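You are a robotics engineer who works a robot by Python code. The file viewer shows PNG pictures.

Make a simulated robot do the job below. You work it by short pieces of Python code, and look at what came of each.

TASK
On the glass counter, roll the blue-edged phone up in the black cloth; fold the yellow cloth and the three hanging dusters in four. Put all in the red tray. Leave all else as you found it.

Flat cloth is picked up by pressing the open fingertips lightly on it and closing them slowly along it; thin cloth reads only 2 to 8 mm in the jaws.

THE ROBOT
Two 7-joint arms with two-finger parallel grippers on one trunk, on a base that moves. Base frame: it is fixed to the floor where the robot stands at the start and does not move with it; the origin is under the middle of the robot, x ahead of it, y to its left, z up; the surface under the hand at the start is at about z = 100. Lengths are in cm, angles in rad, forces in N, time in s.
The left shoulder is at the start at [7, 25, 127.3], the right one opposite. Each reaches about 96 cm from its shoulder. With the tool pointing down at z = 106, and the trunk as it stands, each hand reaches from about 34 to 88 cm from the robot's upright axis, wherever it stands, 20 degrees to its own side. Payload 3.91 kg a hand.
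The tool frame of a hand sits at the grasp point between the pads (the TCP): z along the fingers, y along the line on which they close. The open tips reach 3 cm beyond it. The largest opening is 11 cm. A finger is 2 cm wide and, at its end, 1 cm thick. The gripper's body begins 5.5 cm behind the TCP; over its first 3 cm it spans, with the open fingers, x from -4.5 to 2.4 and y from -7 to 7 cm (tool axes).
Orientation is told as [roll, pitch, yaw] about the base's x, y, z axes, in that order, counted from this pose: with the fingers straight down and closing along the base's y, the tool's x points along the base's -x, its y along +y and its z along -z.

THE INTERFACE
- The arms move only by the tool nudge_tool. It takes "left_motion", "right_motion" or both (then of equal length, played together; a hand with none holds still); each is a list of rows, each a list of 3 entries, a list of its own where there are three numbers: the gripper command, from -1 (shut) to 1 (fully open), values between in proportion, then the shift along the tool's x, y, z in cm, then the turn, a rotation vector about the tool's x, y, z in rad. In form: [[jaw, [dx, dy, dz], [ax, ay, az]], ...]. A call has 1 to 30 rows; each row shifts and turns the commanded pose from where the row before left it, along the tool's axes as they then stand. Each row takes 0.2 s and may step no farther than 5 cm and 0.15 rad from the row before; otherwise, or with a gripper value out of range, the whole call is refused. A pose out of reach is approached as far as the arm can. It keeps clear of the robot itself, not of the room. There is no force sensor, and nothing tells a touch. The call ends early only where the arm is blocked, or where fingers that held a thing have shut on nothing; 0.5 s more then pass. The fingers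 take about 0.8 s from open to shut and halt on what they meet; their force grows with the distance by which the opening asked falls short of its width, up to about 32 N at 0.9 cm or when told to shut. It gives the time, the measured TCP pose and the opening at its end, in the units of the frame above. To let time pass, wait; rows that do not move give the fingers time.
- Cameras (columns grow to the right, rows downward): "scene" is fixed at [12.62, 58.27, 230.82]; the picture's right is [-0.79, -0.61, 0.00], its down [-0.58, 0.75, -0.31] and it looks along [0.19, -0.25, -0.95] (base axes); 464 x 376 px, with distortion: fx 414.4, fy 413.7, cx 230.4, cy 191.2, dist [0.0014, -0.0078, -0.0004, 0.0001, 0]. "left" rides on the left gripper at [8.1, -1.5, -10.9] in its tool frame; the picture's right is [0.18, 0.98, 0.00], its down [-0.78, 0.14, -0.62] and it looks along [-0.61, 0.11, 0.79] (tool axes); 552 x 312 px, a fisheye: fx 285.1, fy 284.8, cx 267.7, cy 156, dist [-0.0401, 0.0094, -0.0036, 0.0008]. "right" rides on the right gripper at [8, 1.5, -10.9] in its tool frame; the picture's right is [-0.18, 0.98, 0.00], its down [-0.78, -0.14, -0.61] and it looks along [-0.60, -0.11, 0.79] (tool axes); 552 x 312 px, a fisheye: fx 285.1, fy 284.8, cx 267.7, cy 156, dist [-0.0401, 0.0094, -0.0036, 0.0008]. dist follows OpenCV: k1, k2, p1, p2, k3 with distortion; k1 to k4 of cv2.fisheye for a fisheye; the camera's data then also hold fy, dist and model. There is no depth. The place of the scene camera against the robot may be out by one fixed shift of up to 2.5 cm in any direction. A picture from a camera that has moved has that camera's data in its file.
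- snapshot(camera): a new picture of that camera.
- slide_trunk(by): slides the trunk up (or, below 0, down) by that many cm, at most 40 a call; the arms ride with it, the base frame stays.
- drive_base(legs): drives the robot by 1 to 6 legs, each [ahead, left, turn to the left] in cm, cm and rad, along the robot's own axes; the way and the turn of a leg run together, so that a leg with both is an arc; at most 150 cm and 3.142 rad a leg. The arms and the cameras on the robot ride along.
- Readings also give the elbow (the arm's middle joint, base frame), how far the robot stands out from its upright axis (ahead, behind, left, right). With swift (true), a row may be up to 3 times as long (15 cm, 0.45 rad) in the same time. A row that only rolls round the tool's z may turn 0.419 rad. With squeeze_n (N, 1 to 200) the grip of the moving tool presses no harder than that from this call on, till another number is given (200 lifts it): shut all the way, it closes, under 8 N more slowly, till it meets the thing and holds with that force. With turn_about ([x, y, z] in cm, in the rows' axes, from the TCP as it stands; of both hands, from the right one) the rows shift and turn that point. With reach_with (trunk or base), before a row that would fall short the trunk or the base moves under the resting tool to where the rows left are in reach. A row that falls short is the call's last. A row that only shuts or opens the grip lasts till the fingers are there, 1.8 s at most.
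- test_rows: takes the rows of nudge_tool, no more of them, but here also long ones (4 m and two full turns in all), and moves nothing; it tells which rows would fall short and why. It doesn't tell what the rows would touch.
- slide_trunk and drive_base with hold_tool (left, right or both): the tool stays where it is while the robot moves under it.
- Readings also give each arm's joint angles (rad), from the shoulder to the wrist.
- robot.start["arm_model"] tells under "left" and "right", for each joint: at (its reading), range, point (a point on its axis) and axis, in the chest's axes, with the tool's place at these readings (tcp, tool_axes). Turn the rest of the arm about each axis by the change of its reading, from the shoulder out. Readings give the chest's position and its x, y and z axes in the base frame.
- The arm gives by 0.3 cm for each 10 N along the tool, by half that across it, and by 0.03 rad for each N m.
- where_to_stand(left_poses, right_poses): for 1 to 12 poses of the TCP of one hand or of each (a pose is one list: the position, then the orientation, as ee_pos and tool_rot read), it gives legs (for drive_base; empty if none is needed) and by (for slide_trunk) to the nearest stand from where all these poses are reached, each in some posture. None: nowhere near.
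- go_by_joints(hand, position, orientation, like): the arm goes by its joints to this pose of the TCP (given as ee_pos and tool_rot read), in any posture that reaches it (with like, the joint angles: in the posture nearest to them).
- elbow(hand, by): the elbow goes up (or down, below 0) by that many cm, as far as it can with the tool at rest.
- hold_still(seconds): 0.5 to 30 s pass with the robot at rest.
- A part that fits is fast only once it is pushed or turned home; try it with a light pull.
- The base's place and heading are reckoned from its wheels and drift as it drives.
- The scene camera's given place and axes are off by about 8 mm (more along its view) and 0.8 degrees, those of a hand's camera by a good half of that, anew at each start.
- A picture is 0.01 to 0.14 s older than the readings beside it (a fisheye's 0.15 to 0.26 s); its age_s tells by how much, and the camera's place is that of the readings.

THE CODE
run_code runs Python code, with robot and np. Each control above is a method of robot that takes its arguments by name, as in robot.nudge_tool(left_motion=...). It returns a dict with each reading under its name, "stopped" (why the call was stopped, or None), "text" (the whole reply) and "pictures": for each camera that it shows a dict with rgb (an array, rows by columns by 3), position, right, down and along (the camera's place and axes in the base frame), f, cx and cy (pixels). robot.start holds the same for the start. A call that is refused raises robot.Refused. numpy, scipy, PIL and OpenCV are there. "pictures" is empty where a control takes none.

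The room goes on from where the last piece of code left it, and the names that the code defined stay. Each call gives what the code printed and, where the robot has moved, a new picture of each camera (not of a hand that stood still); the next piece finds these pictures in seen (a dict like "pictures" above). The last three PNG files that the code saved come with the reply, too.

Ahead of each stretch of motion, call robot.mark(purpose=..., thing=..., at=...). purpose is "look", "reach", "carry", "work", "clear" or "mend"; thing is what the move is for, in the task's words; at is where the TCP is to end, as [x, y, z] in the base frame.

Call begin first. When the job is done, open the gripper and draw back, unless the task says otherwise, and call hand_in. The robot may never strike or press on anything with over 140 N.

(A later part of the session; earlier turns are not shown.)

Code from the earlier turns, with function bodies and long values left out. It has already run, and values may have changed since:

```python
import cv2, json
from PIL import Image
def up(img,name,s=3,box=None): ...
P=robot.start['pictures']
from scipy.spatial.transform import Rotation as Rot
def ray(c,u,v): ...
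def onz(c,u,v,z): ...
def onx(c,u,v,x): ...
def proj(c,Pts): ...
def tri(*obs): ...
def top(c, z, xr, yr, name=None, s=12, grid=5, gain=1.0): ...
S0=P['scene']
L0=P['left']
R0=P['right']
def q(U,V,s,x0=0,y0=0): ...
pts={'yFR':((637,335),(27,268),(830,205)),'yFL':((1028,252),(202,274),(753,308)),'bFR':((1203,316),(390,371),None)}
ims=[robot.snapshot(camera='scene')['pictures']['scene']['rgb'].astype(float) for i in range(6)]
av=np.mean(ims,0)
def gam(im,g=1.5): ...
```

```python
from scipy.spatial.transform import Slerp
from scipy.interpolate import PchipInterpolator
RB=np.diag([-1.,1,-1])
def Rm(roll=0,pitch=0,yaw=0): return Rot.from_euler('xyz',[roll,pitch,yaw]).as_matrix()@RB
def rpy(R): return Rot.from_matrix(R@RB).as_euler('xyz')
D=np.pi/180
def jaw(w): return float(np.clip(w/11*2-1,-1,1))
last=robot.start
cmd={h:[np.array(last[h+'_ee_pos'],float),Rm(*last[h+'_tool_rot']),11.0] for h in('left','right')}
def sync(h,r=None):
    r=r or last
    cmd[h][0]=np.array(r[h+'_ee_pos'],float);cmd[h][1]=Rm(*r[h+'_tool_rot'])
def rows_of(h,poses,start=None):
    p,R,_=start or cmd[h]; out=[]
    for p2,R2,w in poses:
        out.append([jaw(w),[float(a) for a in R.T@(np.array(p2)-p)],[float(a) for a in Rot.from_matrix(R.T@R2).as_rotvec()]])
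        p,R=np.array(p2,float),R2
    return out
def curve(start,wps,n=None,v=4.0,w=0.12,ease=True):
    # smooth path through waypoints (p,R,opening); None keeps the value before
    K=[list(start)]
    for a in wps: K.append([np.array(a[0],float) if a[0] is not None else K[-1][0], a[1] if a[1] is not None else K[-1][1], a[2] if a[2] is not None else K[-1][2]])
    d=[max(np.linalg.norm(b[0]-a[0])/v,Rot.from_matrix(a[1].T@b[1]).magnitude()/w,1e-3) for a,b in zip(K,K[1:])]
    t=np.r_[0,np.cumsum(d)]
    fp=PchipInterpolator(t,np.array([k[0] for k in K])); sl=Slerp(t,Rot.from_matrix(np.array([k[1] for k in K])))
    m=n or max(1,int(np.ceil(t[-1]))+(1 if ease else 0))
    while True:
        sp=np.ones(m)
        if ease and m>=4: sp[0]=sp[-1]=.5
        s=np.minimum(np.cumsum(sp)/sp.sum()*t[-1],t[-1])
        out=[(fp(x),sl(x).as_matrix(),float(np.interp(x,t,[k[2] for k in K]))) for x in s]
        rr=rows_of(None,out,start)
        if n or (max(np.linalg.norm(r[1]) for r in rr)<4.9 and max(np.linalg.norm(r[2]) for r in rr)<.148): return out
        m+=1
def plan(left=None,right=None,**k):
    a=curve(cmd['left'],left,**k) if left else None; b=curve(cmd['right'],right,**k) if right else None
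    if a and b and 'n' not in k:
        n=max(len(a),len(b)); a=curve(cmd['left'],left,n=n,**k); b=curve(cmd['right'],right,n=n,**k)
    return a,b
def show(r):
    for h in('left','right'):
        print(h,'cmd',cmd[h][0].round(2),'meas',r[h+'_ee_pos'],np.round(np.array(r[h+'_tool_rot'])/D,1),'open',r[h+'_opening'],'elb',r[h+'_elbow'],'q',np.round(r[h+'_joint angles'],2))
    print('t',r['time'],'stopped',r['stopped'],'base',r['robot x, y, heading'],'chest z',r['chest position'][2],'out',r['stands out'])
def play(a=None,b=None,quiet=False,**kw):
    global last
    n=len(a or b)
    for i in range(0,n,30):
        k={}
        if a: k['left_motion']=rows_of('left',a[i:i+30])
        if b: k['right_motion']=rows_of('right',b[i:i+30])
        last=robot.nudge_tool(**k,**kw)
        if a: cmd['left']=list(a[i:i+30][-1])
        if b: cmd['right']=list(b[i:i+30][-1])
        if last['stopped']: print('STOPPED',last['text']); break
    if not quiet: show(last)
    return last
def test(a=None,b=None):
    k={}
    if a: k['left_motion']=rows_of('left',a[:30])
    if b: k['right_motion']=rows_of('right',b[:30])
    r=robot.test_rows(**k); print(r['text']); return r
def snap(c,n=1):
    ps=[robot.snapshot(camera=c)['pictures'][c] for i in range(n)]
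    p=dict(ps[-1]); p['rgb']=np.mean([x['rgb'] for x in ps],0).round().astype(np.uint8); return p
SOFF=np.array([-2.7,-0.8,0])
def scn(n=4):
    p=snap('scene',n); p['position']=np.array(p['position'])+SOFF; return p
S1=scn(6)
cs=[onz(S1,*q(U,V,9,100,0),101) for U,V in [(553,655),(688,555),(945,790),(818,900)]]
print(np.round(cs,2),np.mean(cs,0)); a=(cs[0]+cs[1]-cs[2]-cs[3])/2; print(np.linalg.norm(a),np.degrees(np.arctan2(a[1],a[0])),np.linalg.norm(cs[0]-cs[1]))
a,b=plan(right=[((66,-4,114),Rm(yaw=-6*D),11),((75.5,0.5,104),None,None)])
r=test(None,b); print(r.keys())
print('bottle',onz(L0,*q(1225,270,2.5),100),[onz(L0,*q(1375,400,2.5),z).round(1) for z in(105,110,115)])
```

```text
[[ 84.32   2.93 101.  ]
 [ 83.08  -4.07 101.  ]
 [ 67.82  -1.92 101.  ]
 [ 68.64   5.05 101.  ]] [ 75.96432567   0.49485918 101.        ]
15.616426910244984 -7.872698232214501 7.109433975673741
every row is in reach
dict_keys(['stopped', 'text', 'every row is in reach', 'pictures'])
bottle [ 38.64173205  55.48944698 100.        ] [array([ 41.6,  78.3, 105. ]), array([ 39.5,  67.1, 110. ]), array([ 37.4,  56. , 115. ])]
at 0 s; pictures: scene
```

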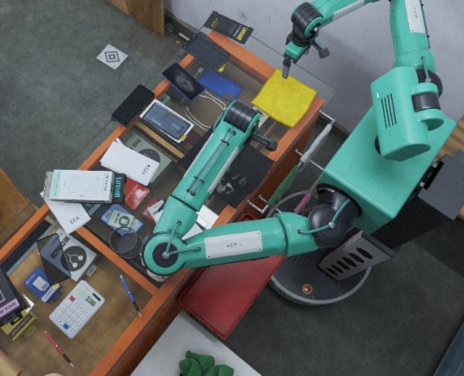

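```python
from scipy.optimize import least_squares
AM=robot.start['arm_model']
def fk(h,qq,chest=None):
    m=AM[h];T=np.eye(4);pts=[]
    for i in range(7):
        a=np.array(m['axis'][i]);p=np.array(m['point'][i]);pts.append(T[:3,:3]@p+T[:3,3])
        R=Rot.from_rotvec(a/np.linalg.norm(a)*(qq[i]-m['at'][i])).as_matrix();M=np.eye(4);M[:3,:3]=R;M[:3,3]=p-R@p;T=T@M
    c=np.array(chest if chest is not None else last['chest position'])
    return T[:3,:3]@np.array(m['tcp'])+T[:3,3]+c,T[:3,:3]@np.array(m['tool_axes']).T,np.array(pts)+c
def ik(h,p,R,q0,chest=None):
    lo,hi=np.array(AM[h]['range']).T
    def f(x):
        a,b,_=fk(h,x,chest);return np.r_[a-p,30*Rot.from_matrix(b@R.T).as_rotvec(),.3*(x-q0)*np.array([2,1,2,1,.3,.3,.1])]
    s=least_squares(f,np.clip(q0,lo+.01,hi-.01),bounds=(lo,hi));return s.x,np.linalg.norm(s.fun[:6])
q0=np.array(last['right_joint angles']);qf=q0.copy();qf[4]+=np.pi;qf[5]*=-1;qf[6]+=np.pi
print(fk('right',q0)[0],fk('right',qf)[0],rpy(fk('right',qf)[1]))
tp=np.array([72,1,113.])
q1,e=ik('right',tp,Rm(yaw=-8*D),qf);print(q1.round(2),e)
for s in np.linspace(0,1,11):
    p,R,pts=fk('right',q0+(q1-q0)*s);print(p.round(1),R[:,2].round(2),pts[3].round(1))
ch=[-19.6,8,127.3]
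for nm,qq in(('now',q0),('other',qf)):
  for p,y in [((55,7,103),90),((32,7,103),90),((50,-22,103),90),((24,-14,99),90),((55,7,103),-90)]:
    x,e=ik('right',np.array(p),Rm(yaw=y*D),qq,ch);print(nm,p,y,x.round(2),round(e,2),fk('right',x,ch)[2][3].round(0))
```

```text
[ 44.80841177 -21.98107208 114.90815917] [ 44.79803171 -21.96993698 114.91653478] [ 0.00917406 -0.00769977  0.00155049]
[ 1.59  0.08 -1.46  0.96  1.52 -1.67  1.02] 0.011097333486729347
[ 44.8 -22.  114.9] [ 0.01  0.01 -1.  ] [ 31.7 -56.5 128.9]
[ 45.4 -12.4 117.3] [-0.17  0.42 -0.89] [ 34.4 -54.2 128.9]
[ 47.9  -4.1 122.8] [-0.23  0.76 -0.61] [ 36.8 -51.7 128.9]
[ 53.4   1.8 129.6] [-0.13  0.96 -0.25] [ 39.  -49.  128.9]
[ 61.6   4.6 135. ] [0.13 0.99 0.03] [ 41.  -46.1 128.9]
[ 70.9   4.8 136.9] [0.47 0.87 0.14] [ 42.7 -43.  128.8]
[ 78.9   3.2 134.4] [0.75 0.66 0.03] [ 44.2 -39.8 128.7]
[ 83.4   1.2 128.6] [ 0.87  0.43 -0.26] [ 45.3 -36.5 128.7]
[ 83.4   0.  121.4] [ 0.76  0.22 -0.61] [ 46.2 -33.1 128.5]
[ 79.    0.  115.6] [ 0.44  0.09 -0.89] [ 46.8 -29.7 128.4]
[ 72.   1. 113.] [ 0.  0. -1.] [ 47.  -26.2 128.3]
now (55, 7, 103) 90 [ 1.95  0.06 -2.4   1.52 -1.57  0.71 -3.  ] 16.42 [ 25. -18. 141.]
now (32, 7, 103) 90 [ 1.81  0.28 -1.99  1.91 -1.57  1.17 -3.  ] 5.26 [ 25. -26. 136.]
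now (50, -22, 103) 90 [ 2.03  0.54 -2.57  1.84 -1.94  0.71 -3.  ] 17.86 [ 19. -37. 142.]
now (24, -14, 99) 90 [ 2.1   0.56 -2.57  2.3  -1.81  0.81 -3.  ] 4.67 [ 18. -37. 143.]
now (55, 7, 103) -90 [ 1.46  0.05 -1.5   0.81 -1.69  1.54 -0.81] 0.01 [ 27. -17. 123.]
other (55, 7, 103) 90 [ 1.46  0.05 -1.5   0.81  1.45 -1.54 -0.81] 0.01 [ 27. -17. 123.]
other (32, 7, 103) 90 [ 1.45  0.36 -1.57  1.79  1.45 -1.55 -0.14] 0.0 [ 25. -29. 123.]
other (50, -22, 103) 90 [ 1.46  0.71 -1.53  1.31  1.5  -1.52 -0.96] 0.0 [ 19. -41. 124.]
other (24, -14, 99) 90 [ 1.38  0.96 -1.64  2.21  1.35 -1.46 -0.3 ] 0.0 [ 11. -48. 123.]
other (55, 7, 103) -90 [ 1.46  0.05 -1.5   0.81  1.45 -1.54  2.33] 0.01 [ 27. -17. 123.]
at 0 s; pictures: none, as the robot has not moved
```

```python
robot.mark(purpose='reach',thing='blue-edged phone',at=[75.9,0.5,103.2])
tp=[72.5,1,112.]
try:
    last=robot.go_by_joints(hand='right',position=tp,orientation=[0,0,-8*D],like=[float(x) for x in q1])
    cmd['right']=[np.array(tp),Rm(yaw=-8*D),11.]
    show(last)
    R1=snap('right',3); top(R1,101,(58,92),(-18,22),'r.png',s=25,grid=2,gain=1.3)
except robot.Refused as e: print('refused',e)
```

```text
left cmd [ 38.13  18.57 121.6 ] meas [38.12, 18.69, 121.6] [-0.1 -0.1  0.1] open 10.99 elb [32.61, 54.88, 134.99] q [ 1.85  0.89 -1.42  2.34  1.95 -1.7   1.49]
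right cmd [ 72.5   1.  112. ] meas [72.44, 0.98, 112.01] [ 0.  -0.1 -8. ] open 10.99 elb [47.01, -26.29, 126.88] q [ 1.55  0.08 -1.4   0.97  1.46 -1.69  1.02]
t 5.9 stopped None base [0.07, -0.02, 0.002] chest z 127.3 out [78.0, 29.0, 62.0, 34.0]
at 6 s; pictures: scene, right, r.png
```

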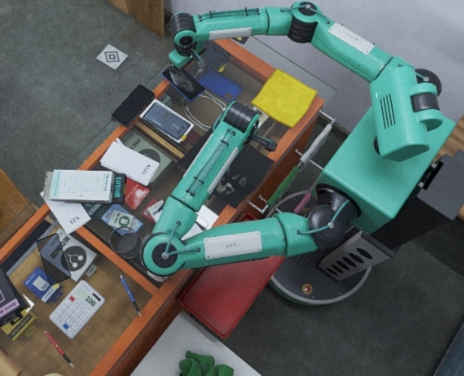

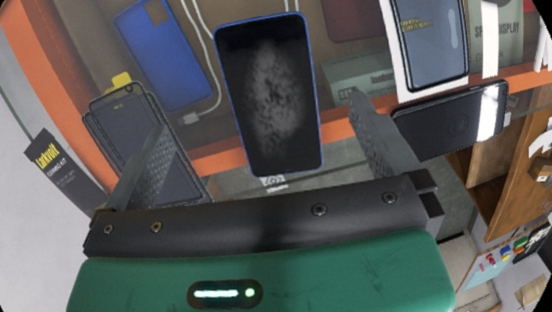

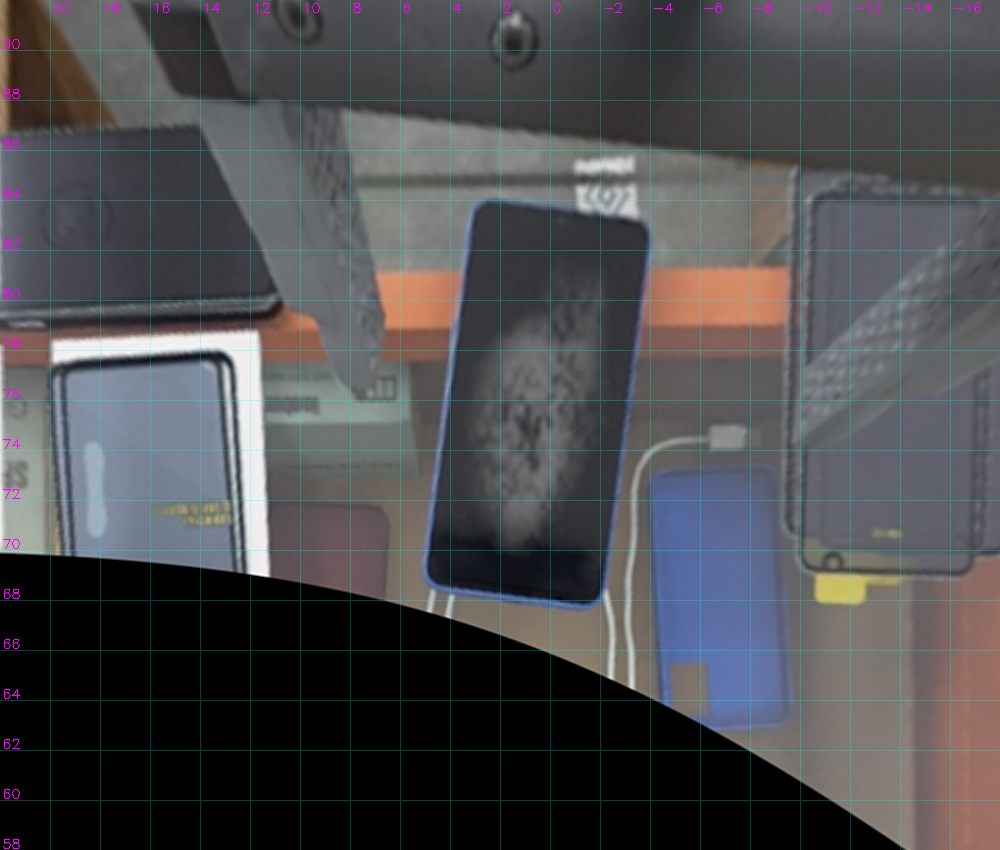

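```python
a,b=plan(right=[((75.6,0.55,107),Rm(yaw=-7.3*D),10),((75.9,0.5,103.2),None,10)],v=2.5)
play(None,b)
R2=snap('right',2); up(R2['rgb'],'r.png',2.5)
```

```text
left cmd [ 38.13  18.57 121.6 ] meas [38.05, 18.66, 121.62] [-0.1 -0.1  0.1] open 10.99 elb [32.6, 54.81, 135.1] q [ 1.85  0.89 -1.42  2.34  1.95 -1.7   1.49]
right cmd [ 75.9   0.5 103.2] meas [75.92, 0.43, 103.42] [ 0.3 -0.1 -7.7] open 9.96 elb [46.7, -23.19, 122.7] q [ 1.45  0.   -1.42  0.75  1.38 -1.57  0.87]
t 7.4 stopped None base [0.07, -0.02, 0.002] chest z 127.29 out [81.0, 29.0, 62.0, 31.0]
at 7 s; pictures: scene, right, r.png
```

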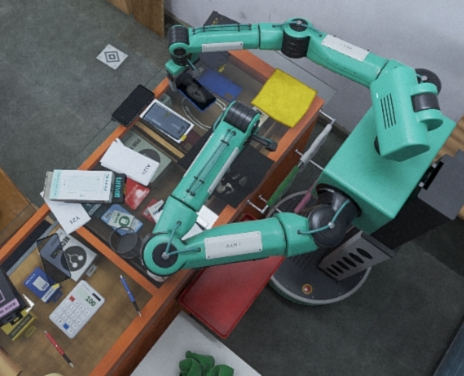

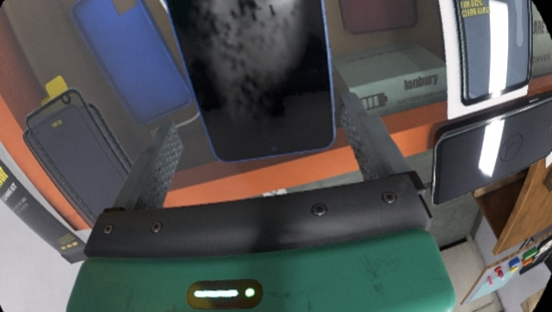

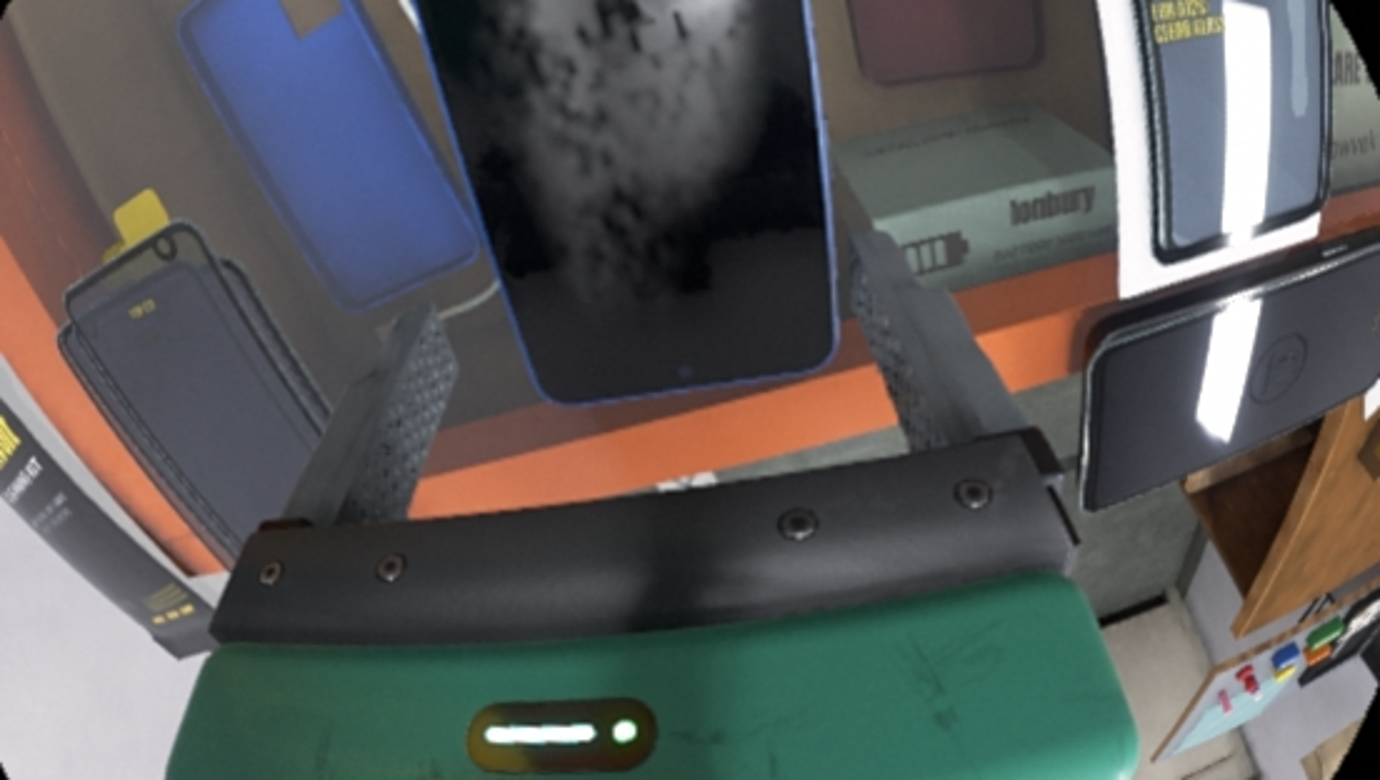

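```python
p,R,_=cmd['right']
play(None,[(p+[0,0,.3],R,8.5),(p+[0,0,.3],R,0)],squeeze_n=20)
if 6.5<last['right_opening']<7.8:
    robot.mark(purpose='carry',thing='blue-edged phone',at=[43.6,16.2,103.7])
    a,b=plan(right=[((75.7,0.5,106),None,0),((73,0.8,111),None,0)],v=3)
    play(None,b)
```

```text
left cmd [ 38.13  18.57 121.6 ] meas [38.14, 18.7, 121.6] [-0.1 -0.1  0.1] open 10.99 elb [32.6, 54.81, 135.1] q [ 1.85  0.89 -1.42  2.34  1.95 -1.7   1.49]
right cmd [ 75.9   0.5 103.5] meas [75.91, 0.52, 103.52] [-0.1  0.  -7.4] open 7.67 elb [46.8, -23.22, 123.18] q [ 1.46  0.   -1.46  0.75  1.41 -1.57  0.87]
t 8.7 stopped None base [0.07, -0.02, 0.002] chest z 127.32 out [81.0, 29.0, 62.0, 31.0]
left cmd [ 38.13  18.57 121.6 ] meas [38.16, 18.71, 121.59] [-0.1 -0.1  0.1] open 10.99 elb [32.61, 54.91, 135.1] q [ 1.85  0.89 -1.42  2.34  1.95 -1.7   1.49]
right cmd [ 73.    0.8 111. ] meas [73.0, 0.8, 111.03] [-0.2 -0.1 -7.3] open 7.61 elb [47.0, -25.88, 126.31] q [ 1.53  0.07 -1.4   0.95  1.43 -1.69  0.99]
t 10.0 stopped None base [0.07, -0.02, 0.002] chest z 127.31 out [78.0, 29.0, 62.0, 34.0]
at 10 s; pictures: scene, right
```

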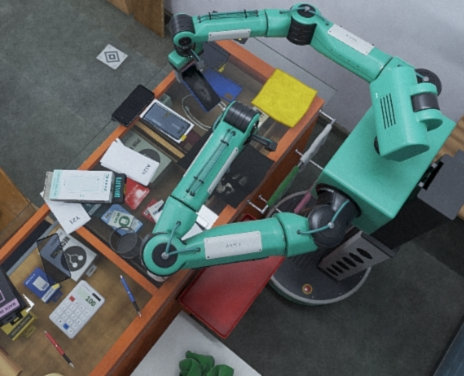

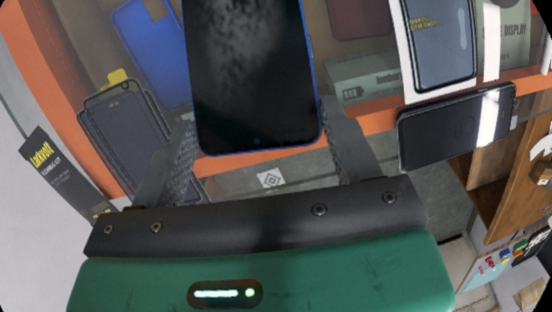

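```python
R3=snap('right',3); S2=scn(4)
up(gam(R3['rgb'],1.3),'r.png',2.5); up(gam(S2['rgb'],1.3),'s.png',8,(130,10,270,130))
top(R3,108.5,(62,90),(-12,12),'z.png',s=30,grid=2,gain=1.3)
print(robot.hold_still.__doc__)
```

```text
None
at 10 s; pictures: r.png, s.png, z.png
```

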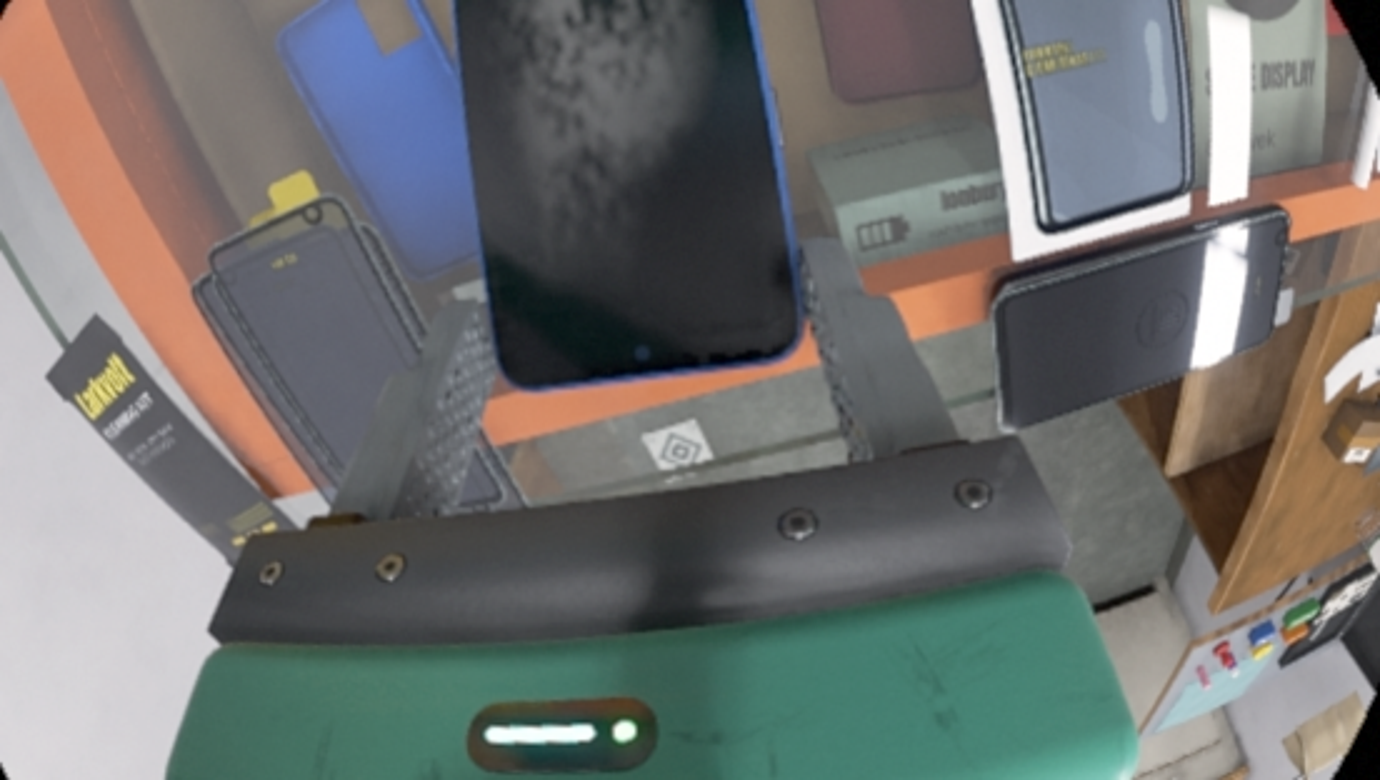

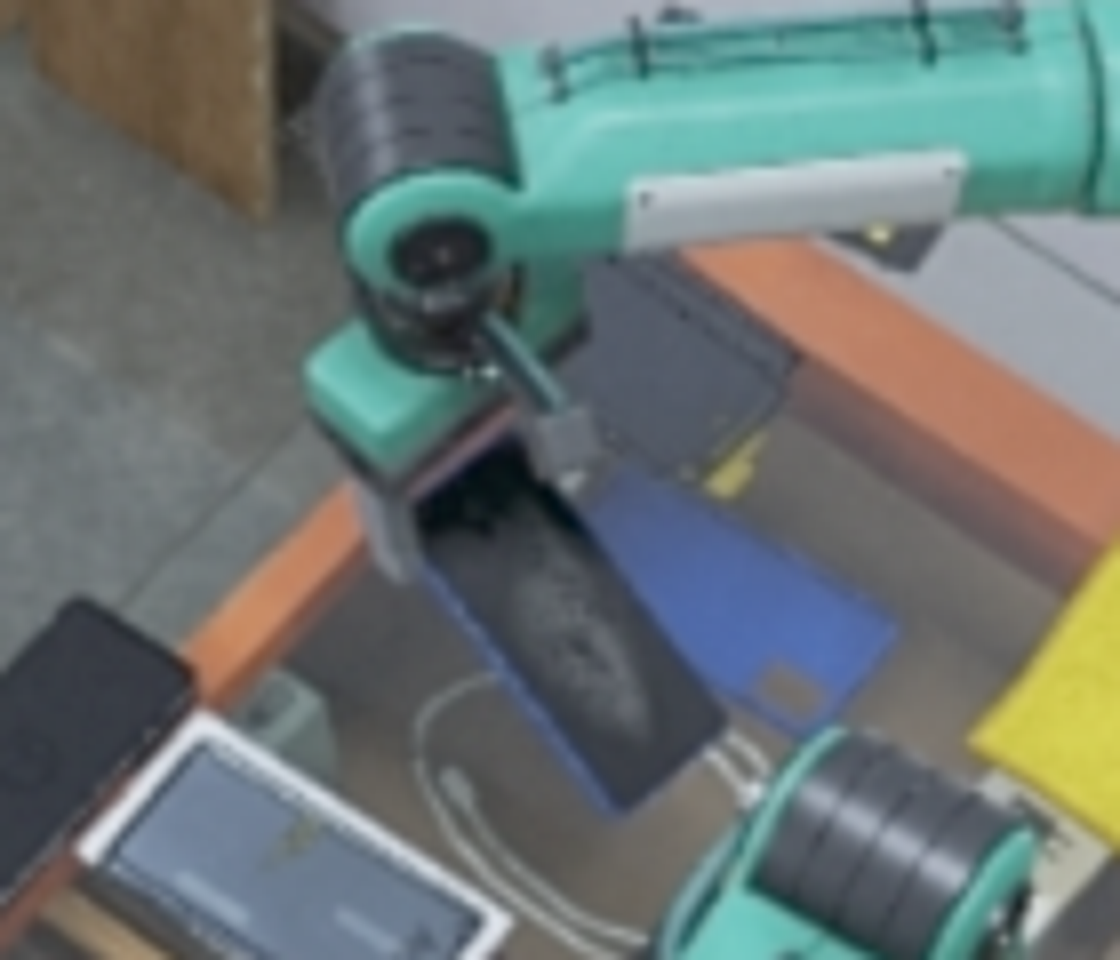

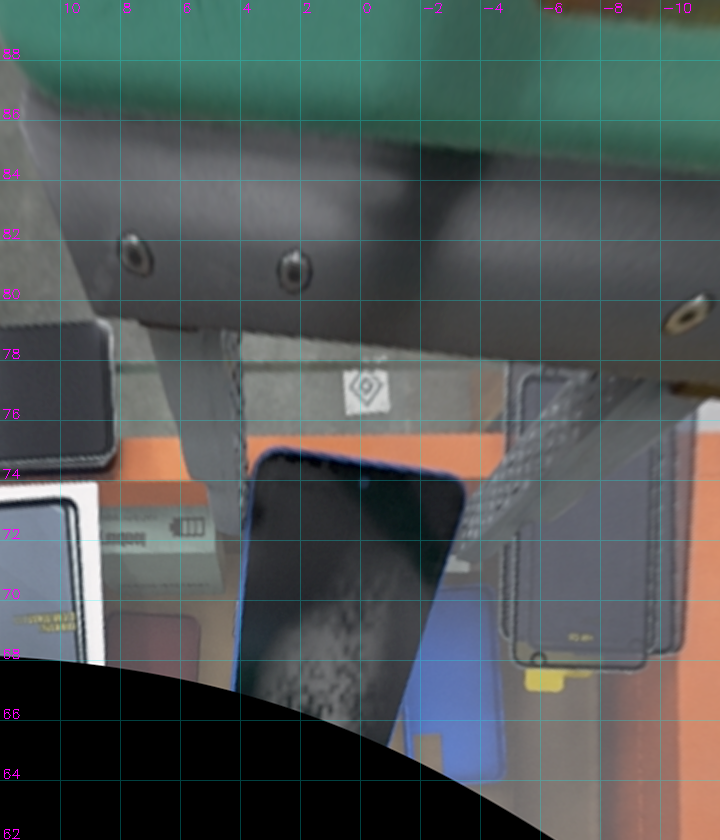

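```python
print([onz(S2,*q(U,V,8,130,10),100.8).round(1) for U,V in [(620,812),(725,722)]])
top(R2,101,(62,90),(-12,12),'z.png',s=25,grid=2,gain=1.3)
robot.mark(purpose='mend',thing='blue-edged phone',at=[74.8,0.6,103.55])
a,b=plan(right=[((74.3,0.65,106),None,0),((74.8,0.6,103.55),None,0)],v=2)
play(None,b,quiet=True)
p,R,_=cmd['right']
play(None,[(p,R,10)])
R4=snap('right',2); S3=scn(4)
top(R4,101,(58,90),(-12,12),'r.png',s=25,grid=2,gain=1.3)
top(S3,101,(58,90),(-12,12),'s.png',s=25,grid=2,gain=1.3)
```

```text
[array([ 61.1,   4.9, 100.8]), array([ 60.3,  -1.5, 100.8])]
left cmd [ 38.13  18.57 121.6 ] meas [38.14, 18.7, 121.6] [-0.1 -0.1  0.1] open 10.99 elb [32.61, 54.91, 135.1] q [ 1.85  0.89 -1.42  2.34  1.95 -1.7   1.49]
right cmd [ 74.8    0.6  103.55] meas [74.77, 0.56, 103.54] [-0.2 -0.1 -7.4] open 9.96 elb [46.78, -24.39, 123.01] q [ 1.46  0.04 -1.46  0.83  1.41 -1.57  0.92]
t 12.4 stopped None base [0.07, -0.02, 0.002] chest z 127.32 out [80.0, 29.0, 62.0, 32.0]
at 12 s; pictures: scene, right, z.png, r.png, s.png
```

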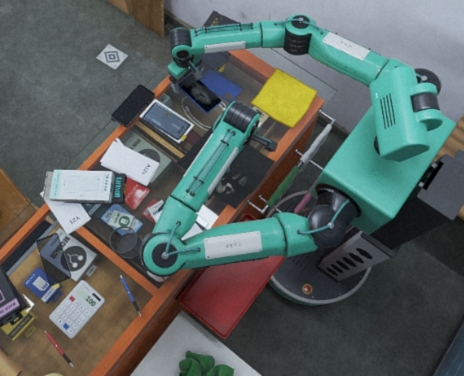

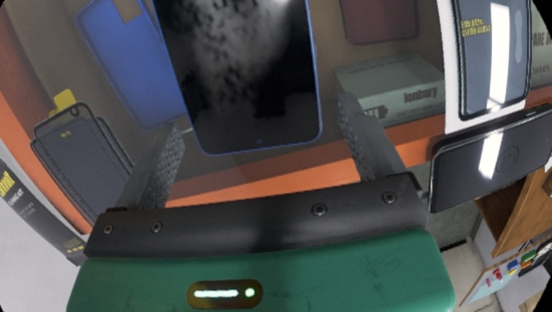

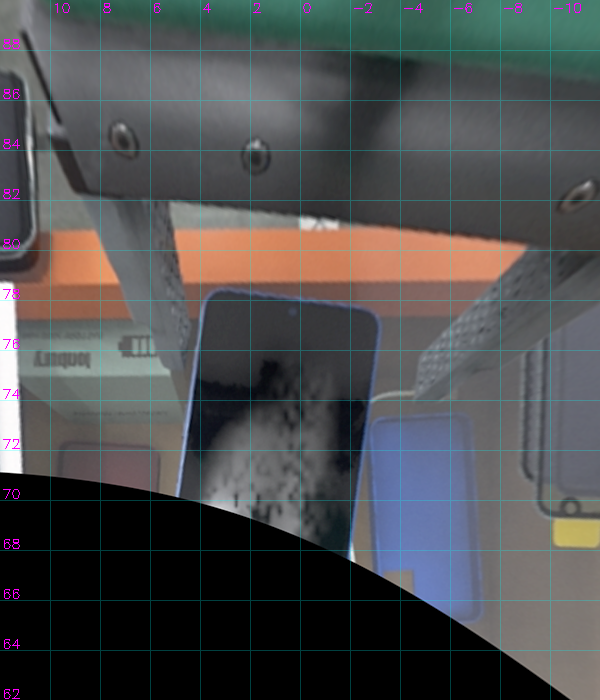

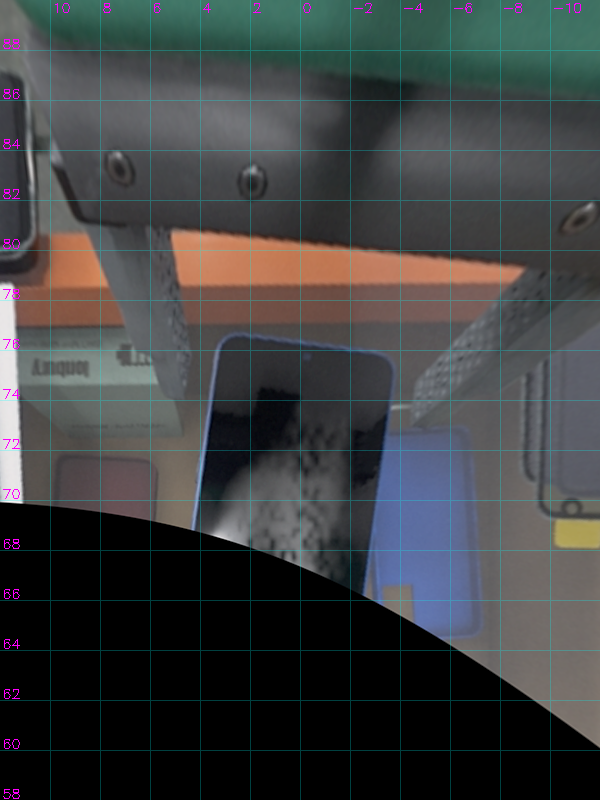

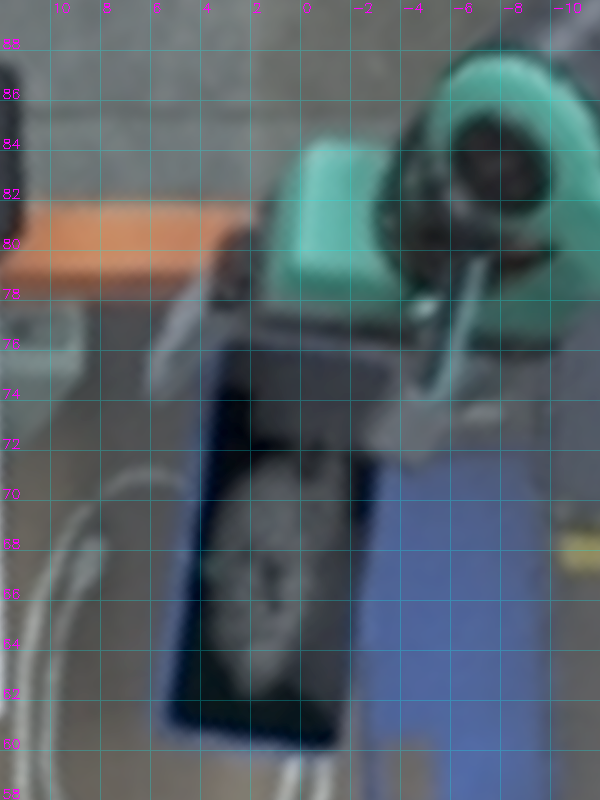

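```python
robot.mark(purpose='mend',thing='blue-edged phone',at=[68.45,1.2,103.55])
a,b=plan(right=[((71.5,0.85,104),None,10),((68.45,1.2,103.55),Rm(yaw=-7.5*D),10)],v=2.5)
play(None,b)
R4=snap('right',2); S3=scn(4)
top(R4,101,(58,84),(-12,12),'r.png',s=25,grid=2,gain=1.3)
top(S3,101,(54,84),(-12,12),'s.png',s=25,grid=2,gain=1.3)
```

```text
left cmd [ 38.13  18.57 121.6 ] meas [38.15, 18.69, 121.6] [-0.1 -0.1  0.1] open 10.99 elb [32.62, 54.9, 135.01] q [ 1.85  0.89 -1.42  2.34  1.95 -1.7   1.48]
right cmd [ 68.45   1.2  103.55] meas [68.38, 1.1, 103.57] [ 0.   0.  -7.5] open 9.96 elb [46.41, -29.2, 121.71] q [ 1.42  0.16 -1.44  1.18  1.39 -1.61  1.14]
t 13.7 stopped None base [0.07, -0.02, 0.002] chest z 127.32 out [74.0, 29.0, 62.0, 37.0]
at 14 s; pictures: scene, right, r.png, s.png
```

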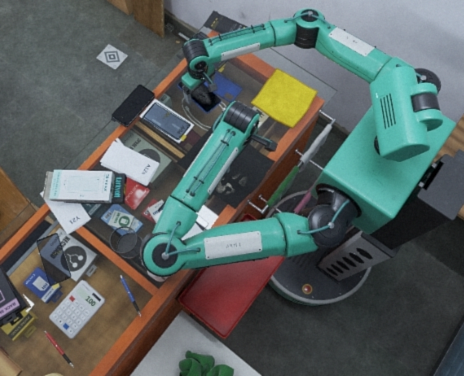

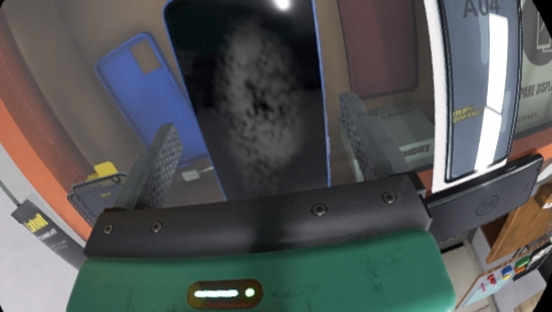

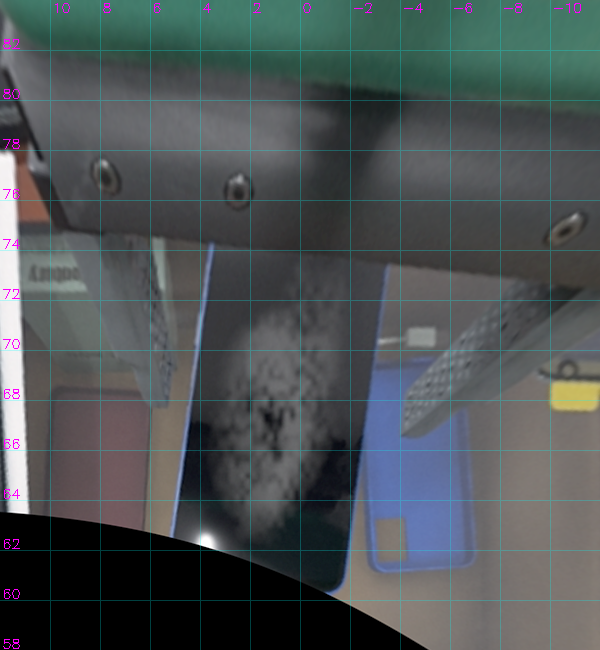

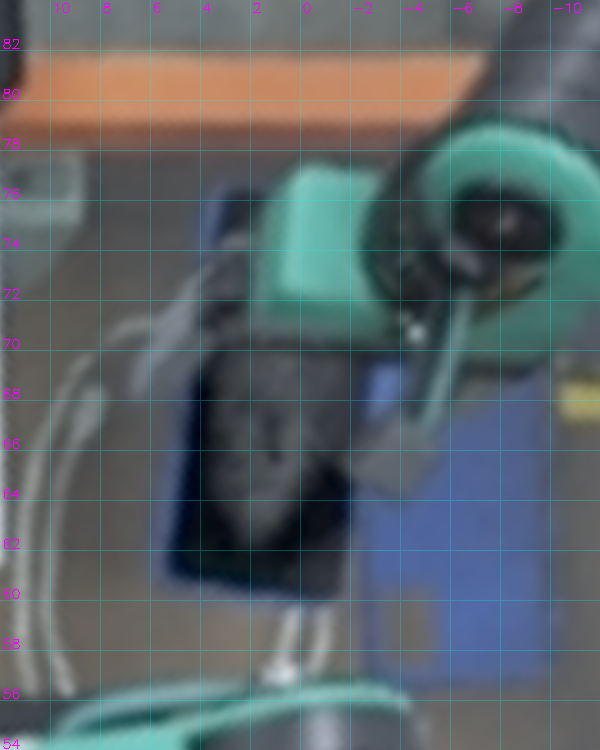

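```python
robot.mark(purpose='carry',thing='blue-edged phone',at=[43.6,16.2,103.7])
p,R,_=cmd['right']
play(None,[(p,R,0)],squeeze_n=22,quiet=True)
print(last['right_opening'])
if 6.5<last['right_opening']<7.9:
    a,b=plan(right=[((68.3,1.2,106),None,0),((66.5,2,110),None,0)],v=3)
    play(None,b)
```

```text
7.56
left cmd [ 38.13  18.57 121.6 ] meas [38.15, 18.7, 121.6] [-0.1 -0.1  0.1] open 10.99 elb [32.58, 54.89, 135.01] q [ 1.85  0.89 -1.42  2.34  1.95 -1.71  1.48]
right cmd [ 66.5   2.  110. ] meas [66.45, 1.96, 110.04] [-0.2  0.2 -7.5] open 7.56 elb [46.71, -29.49, 125.11] q [ 1.51  0.16 -1.41  1.25  1.46 -1.69  1.2 ]
t 16.0 stopped None base [0.07, -0.02, 0.002] chest z 127.24 out [72.0, 29.0, 62.0, 37.0]
at 16 s; pictures: scene, right
```

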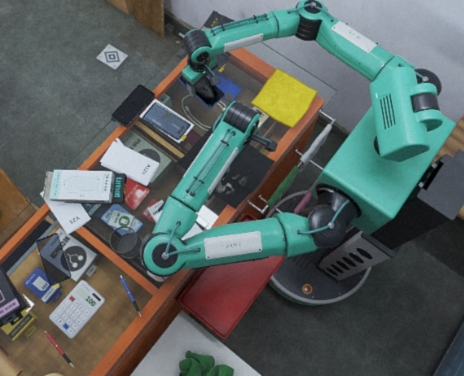

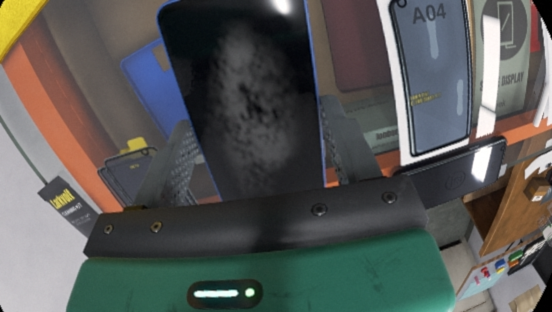

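```python
def after_drive(r):
    global last
    last=r
    for h in('left','right'): sync(h)
    show(r)
after_drive(robot.drive_base(legs=[[-18,6,0]]))
L1=snap('left',4);R5=snap('right',3);S4=scn(6)
up(gam(L1['rgb'],1.2),'l.png',2.5); up(gam(S4['rgb'],1.3),'s.png',3)
top(R5,100,(35,75),(-25,35),'r.png',s=20,grid=2,gain=1.4)
```

```text
left cmd [ 20.01  24.52 121.58] meas [20.01, 24.52, 121.58] [-0.1 -0.1 -0.2] open 10.99 elb [14.61, 60.69, 135.01] q [ 1.85  0.89 -1.42  2.34  1.95 -1.7   1.48]
right cmd [ 48.2    7.62 110.  ] meas [48.2, 7.62, 110.0] [-0.2  0.1 -7.8] open 7.56 elb [28.29, -23.8, 125.1] q [ 1.51  0.16 -1.41  1.25  1.46 -1.69  1.21]
t 18.2 stopped None base [-18.39, 5.91, -0.008] chest z 127.25 out [72.0, 29.0, 62.0, 37.0]
at 18 s; pictures: scene, right, left, l.png, s.png, r.png
```

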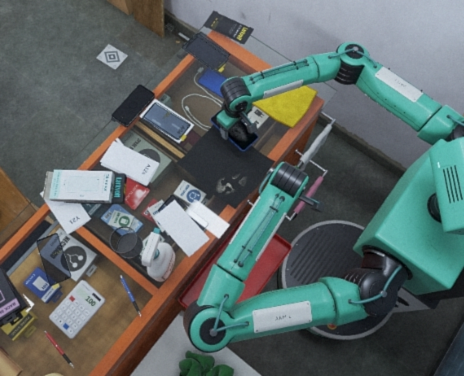

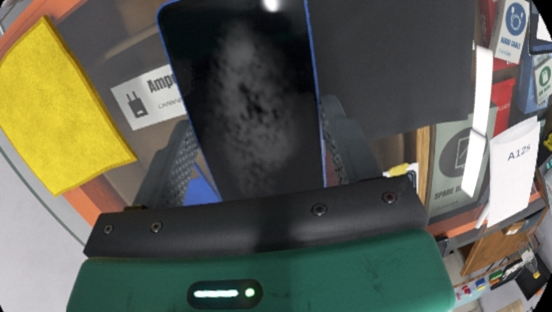

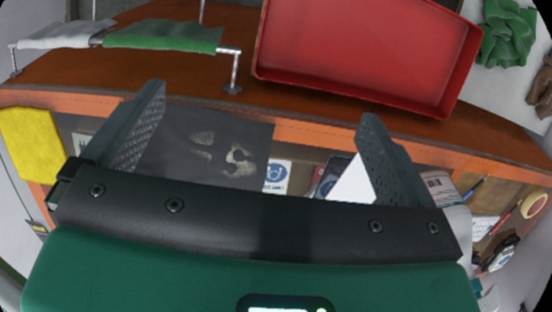

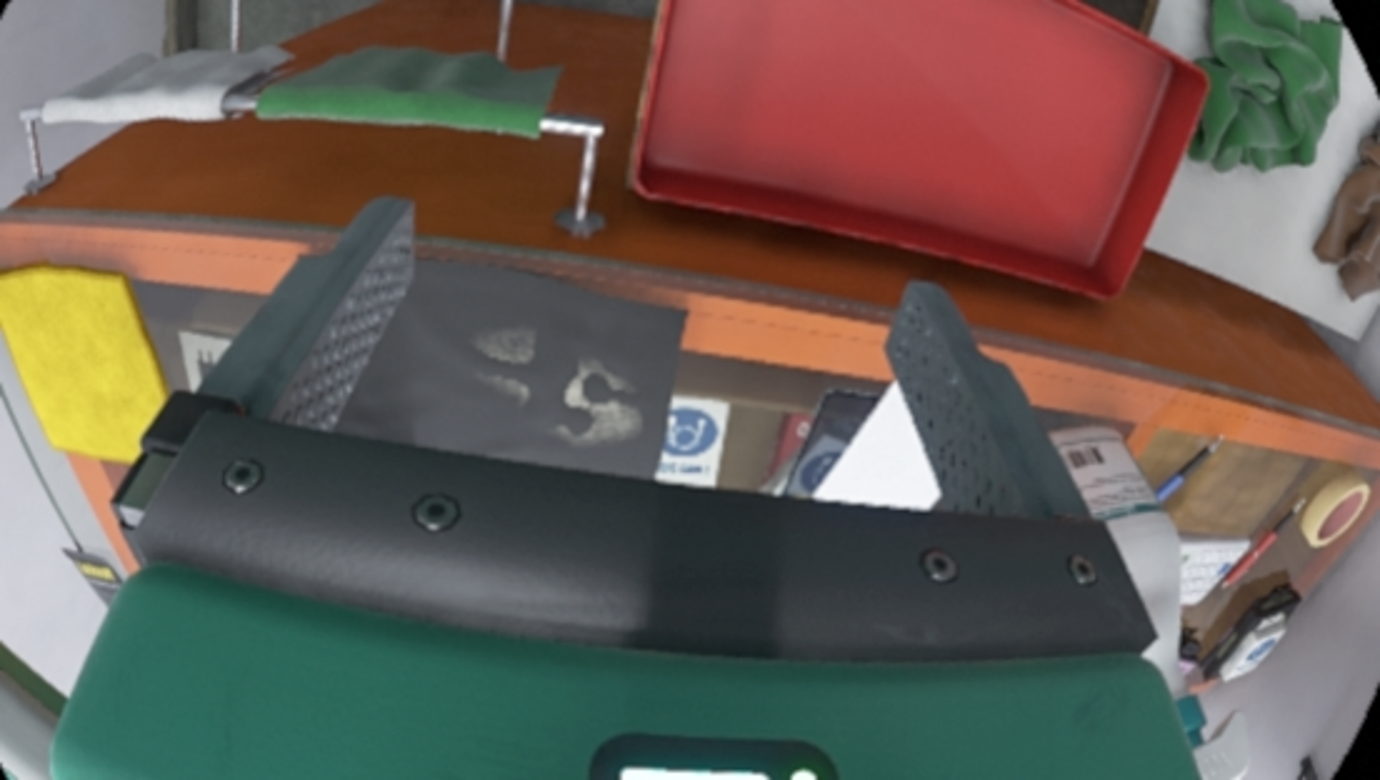

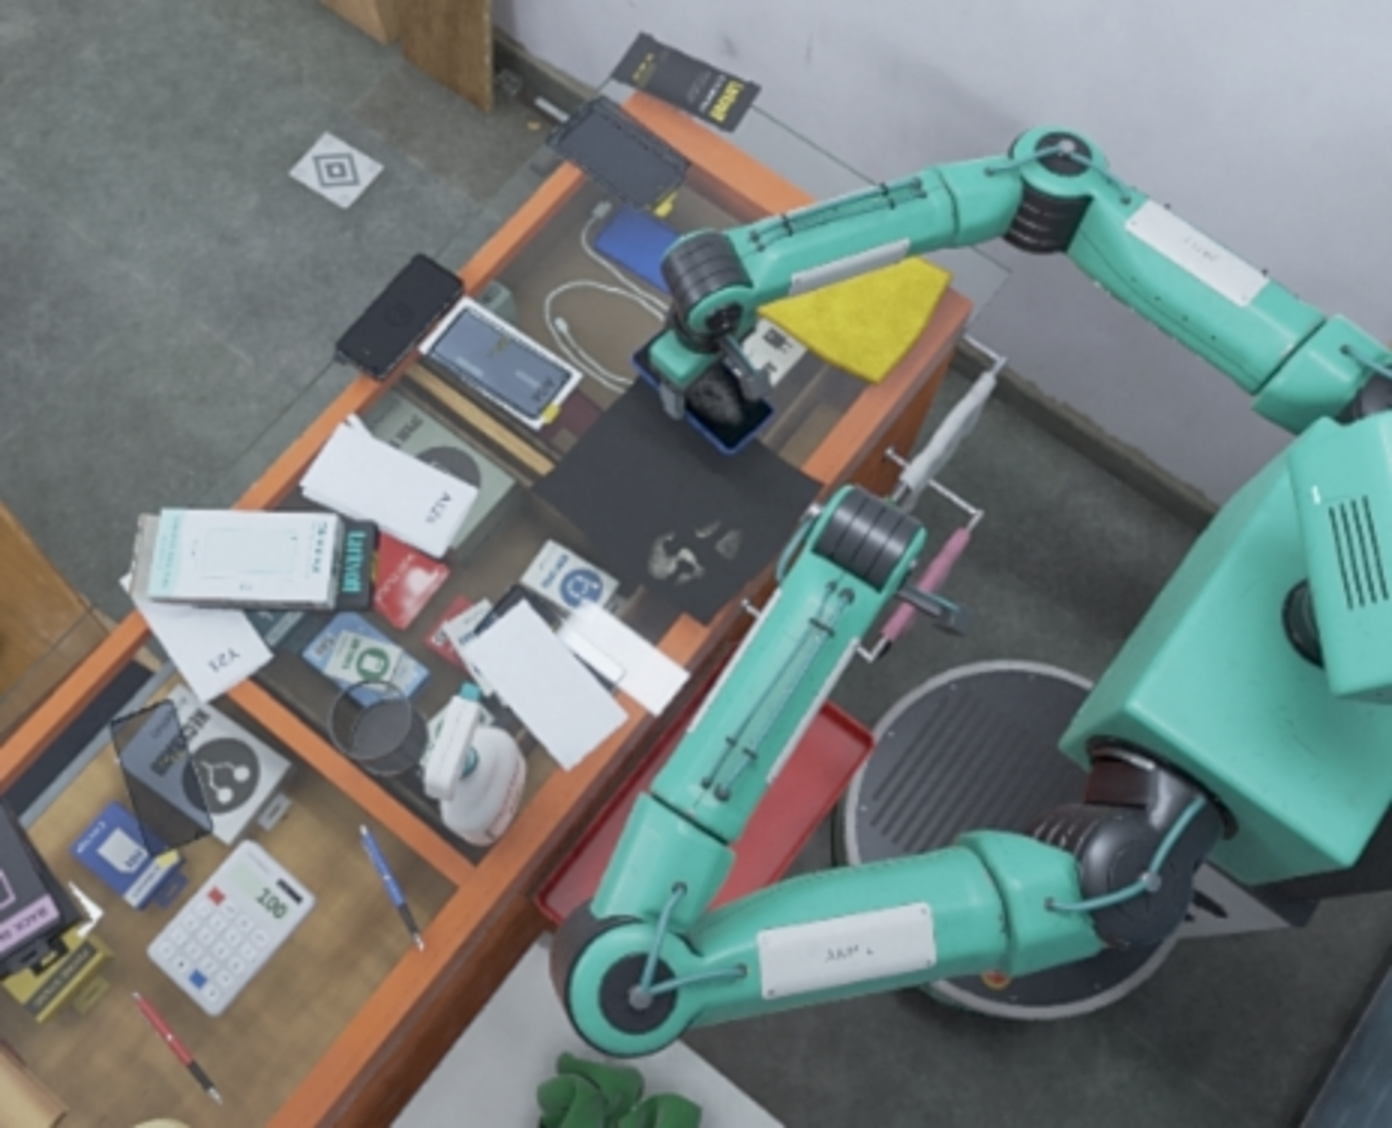

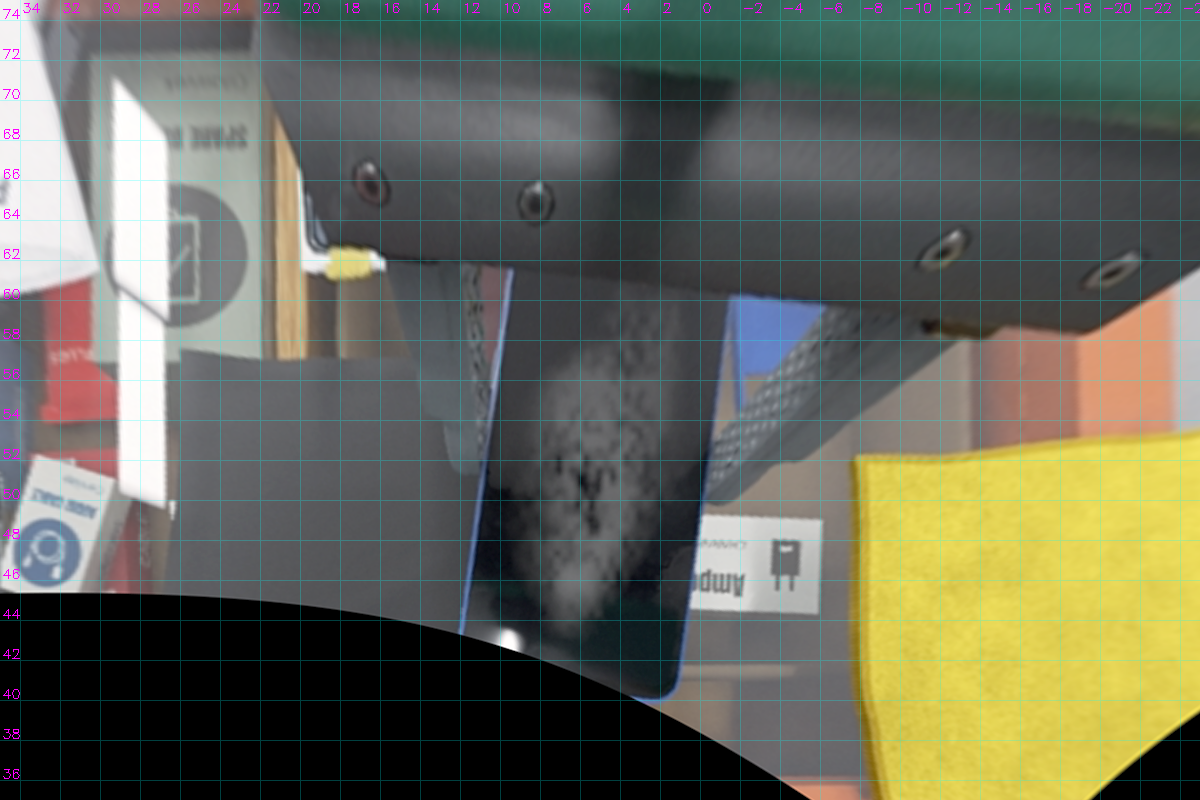

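```python
top(L1,100,(24,62),(-30,40),'l.png',s=18,grid=2,gain=1.5)
top(S4,100,(8,66),(-30,40),'s.png',s=18,grid=2,gain=1.7)
for nm,l,s,sc in [('rail L end',(595,130),(787,635),S1),('rail R end',(30,117),(1001,362),S1),('rail L foot',(580,222),(747,606),S1),('tray far-left rim',(1112,297),(535,897),S1),('tray near-left rim',(1207,75),(675,1015),S1),('tray far-right rim',(635,192),(733,643),S1),('black near-left',(686,311),(706,625),S1),('green L top',(541,125),(808,612),S1),('green R top',(258,108),(888,500),S1),('white L top',(225,108),(903,483),S1),('white R top',(45,113),(992,375),S1)]:
    print(nm,tri((L1,*q(*l,2.5)),(sc,*q(*s,3))))
```

```text
rail L end (array([24.65, 20.72, 93.1 ]), [0.22, 0.22])
rail R end (array([ 24.41, -23.19,  94.4 ]), [0.2, 0.2])
rail L foot (array([30.47, 20.68, 93.22]), [0.08, 0.08])
tray far-left rim (array([28.9 , 60.79, 90.97]), [0.2, 0.2])
tray near-left rim (array([ 9.4 , 60.93, 91.1 ]), [0.13, 0.13])
tray far-right rim (array([29.88, 23.89, 88.24]), [0.11, 0.11])
black near-left (array([ 31.54,  27.15, 100.21]), [0.23, 0.23])
green L top (array([24.09, 17.78, 95.33]), [0.33, 0.33])
green R top (array([24.94, -0.61, 93.12]), [0.45, 0.45])
white L top (array([24.81, -3.25, 93.39]), [0.32, 0.32])
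white R top (array([ 24.24, -21.03,  94.45]), [0.26, 0.26])
at 18 s; pictures: l.png, s.png
```

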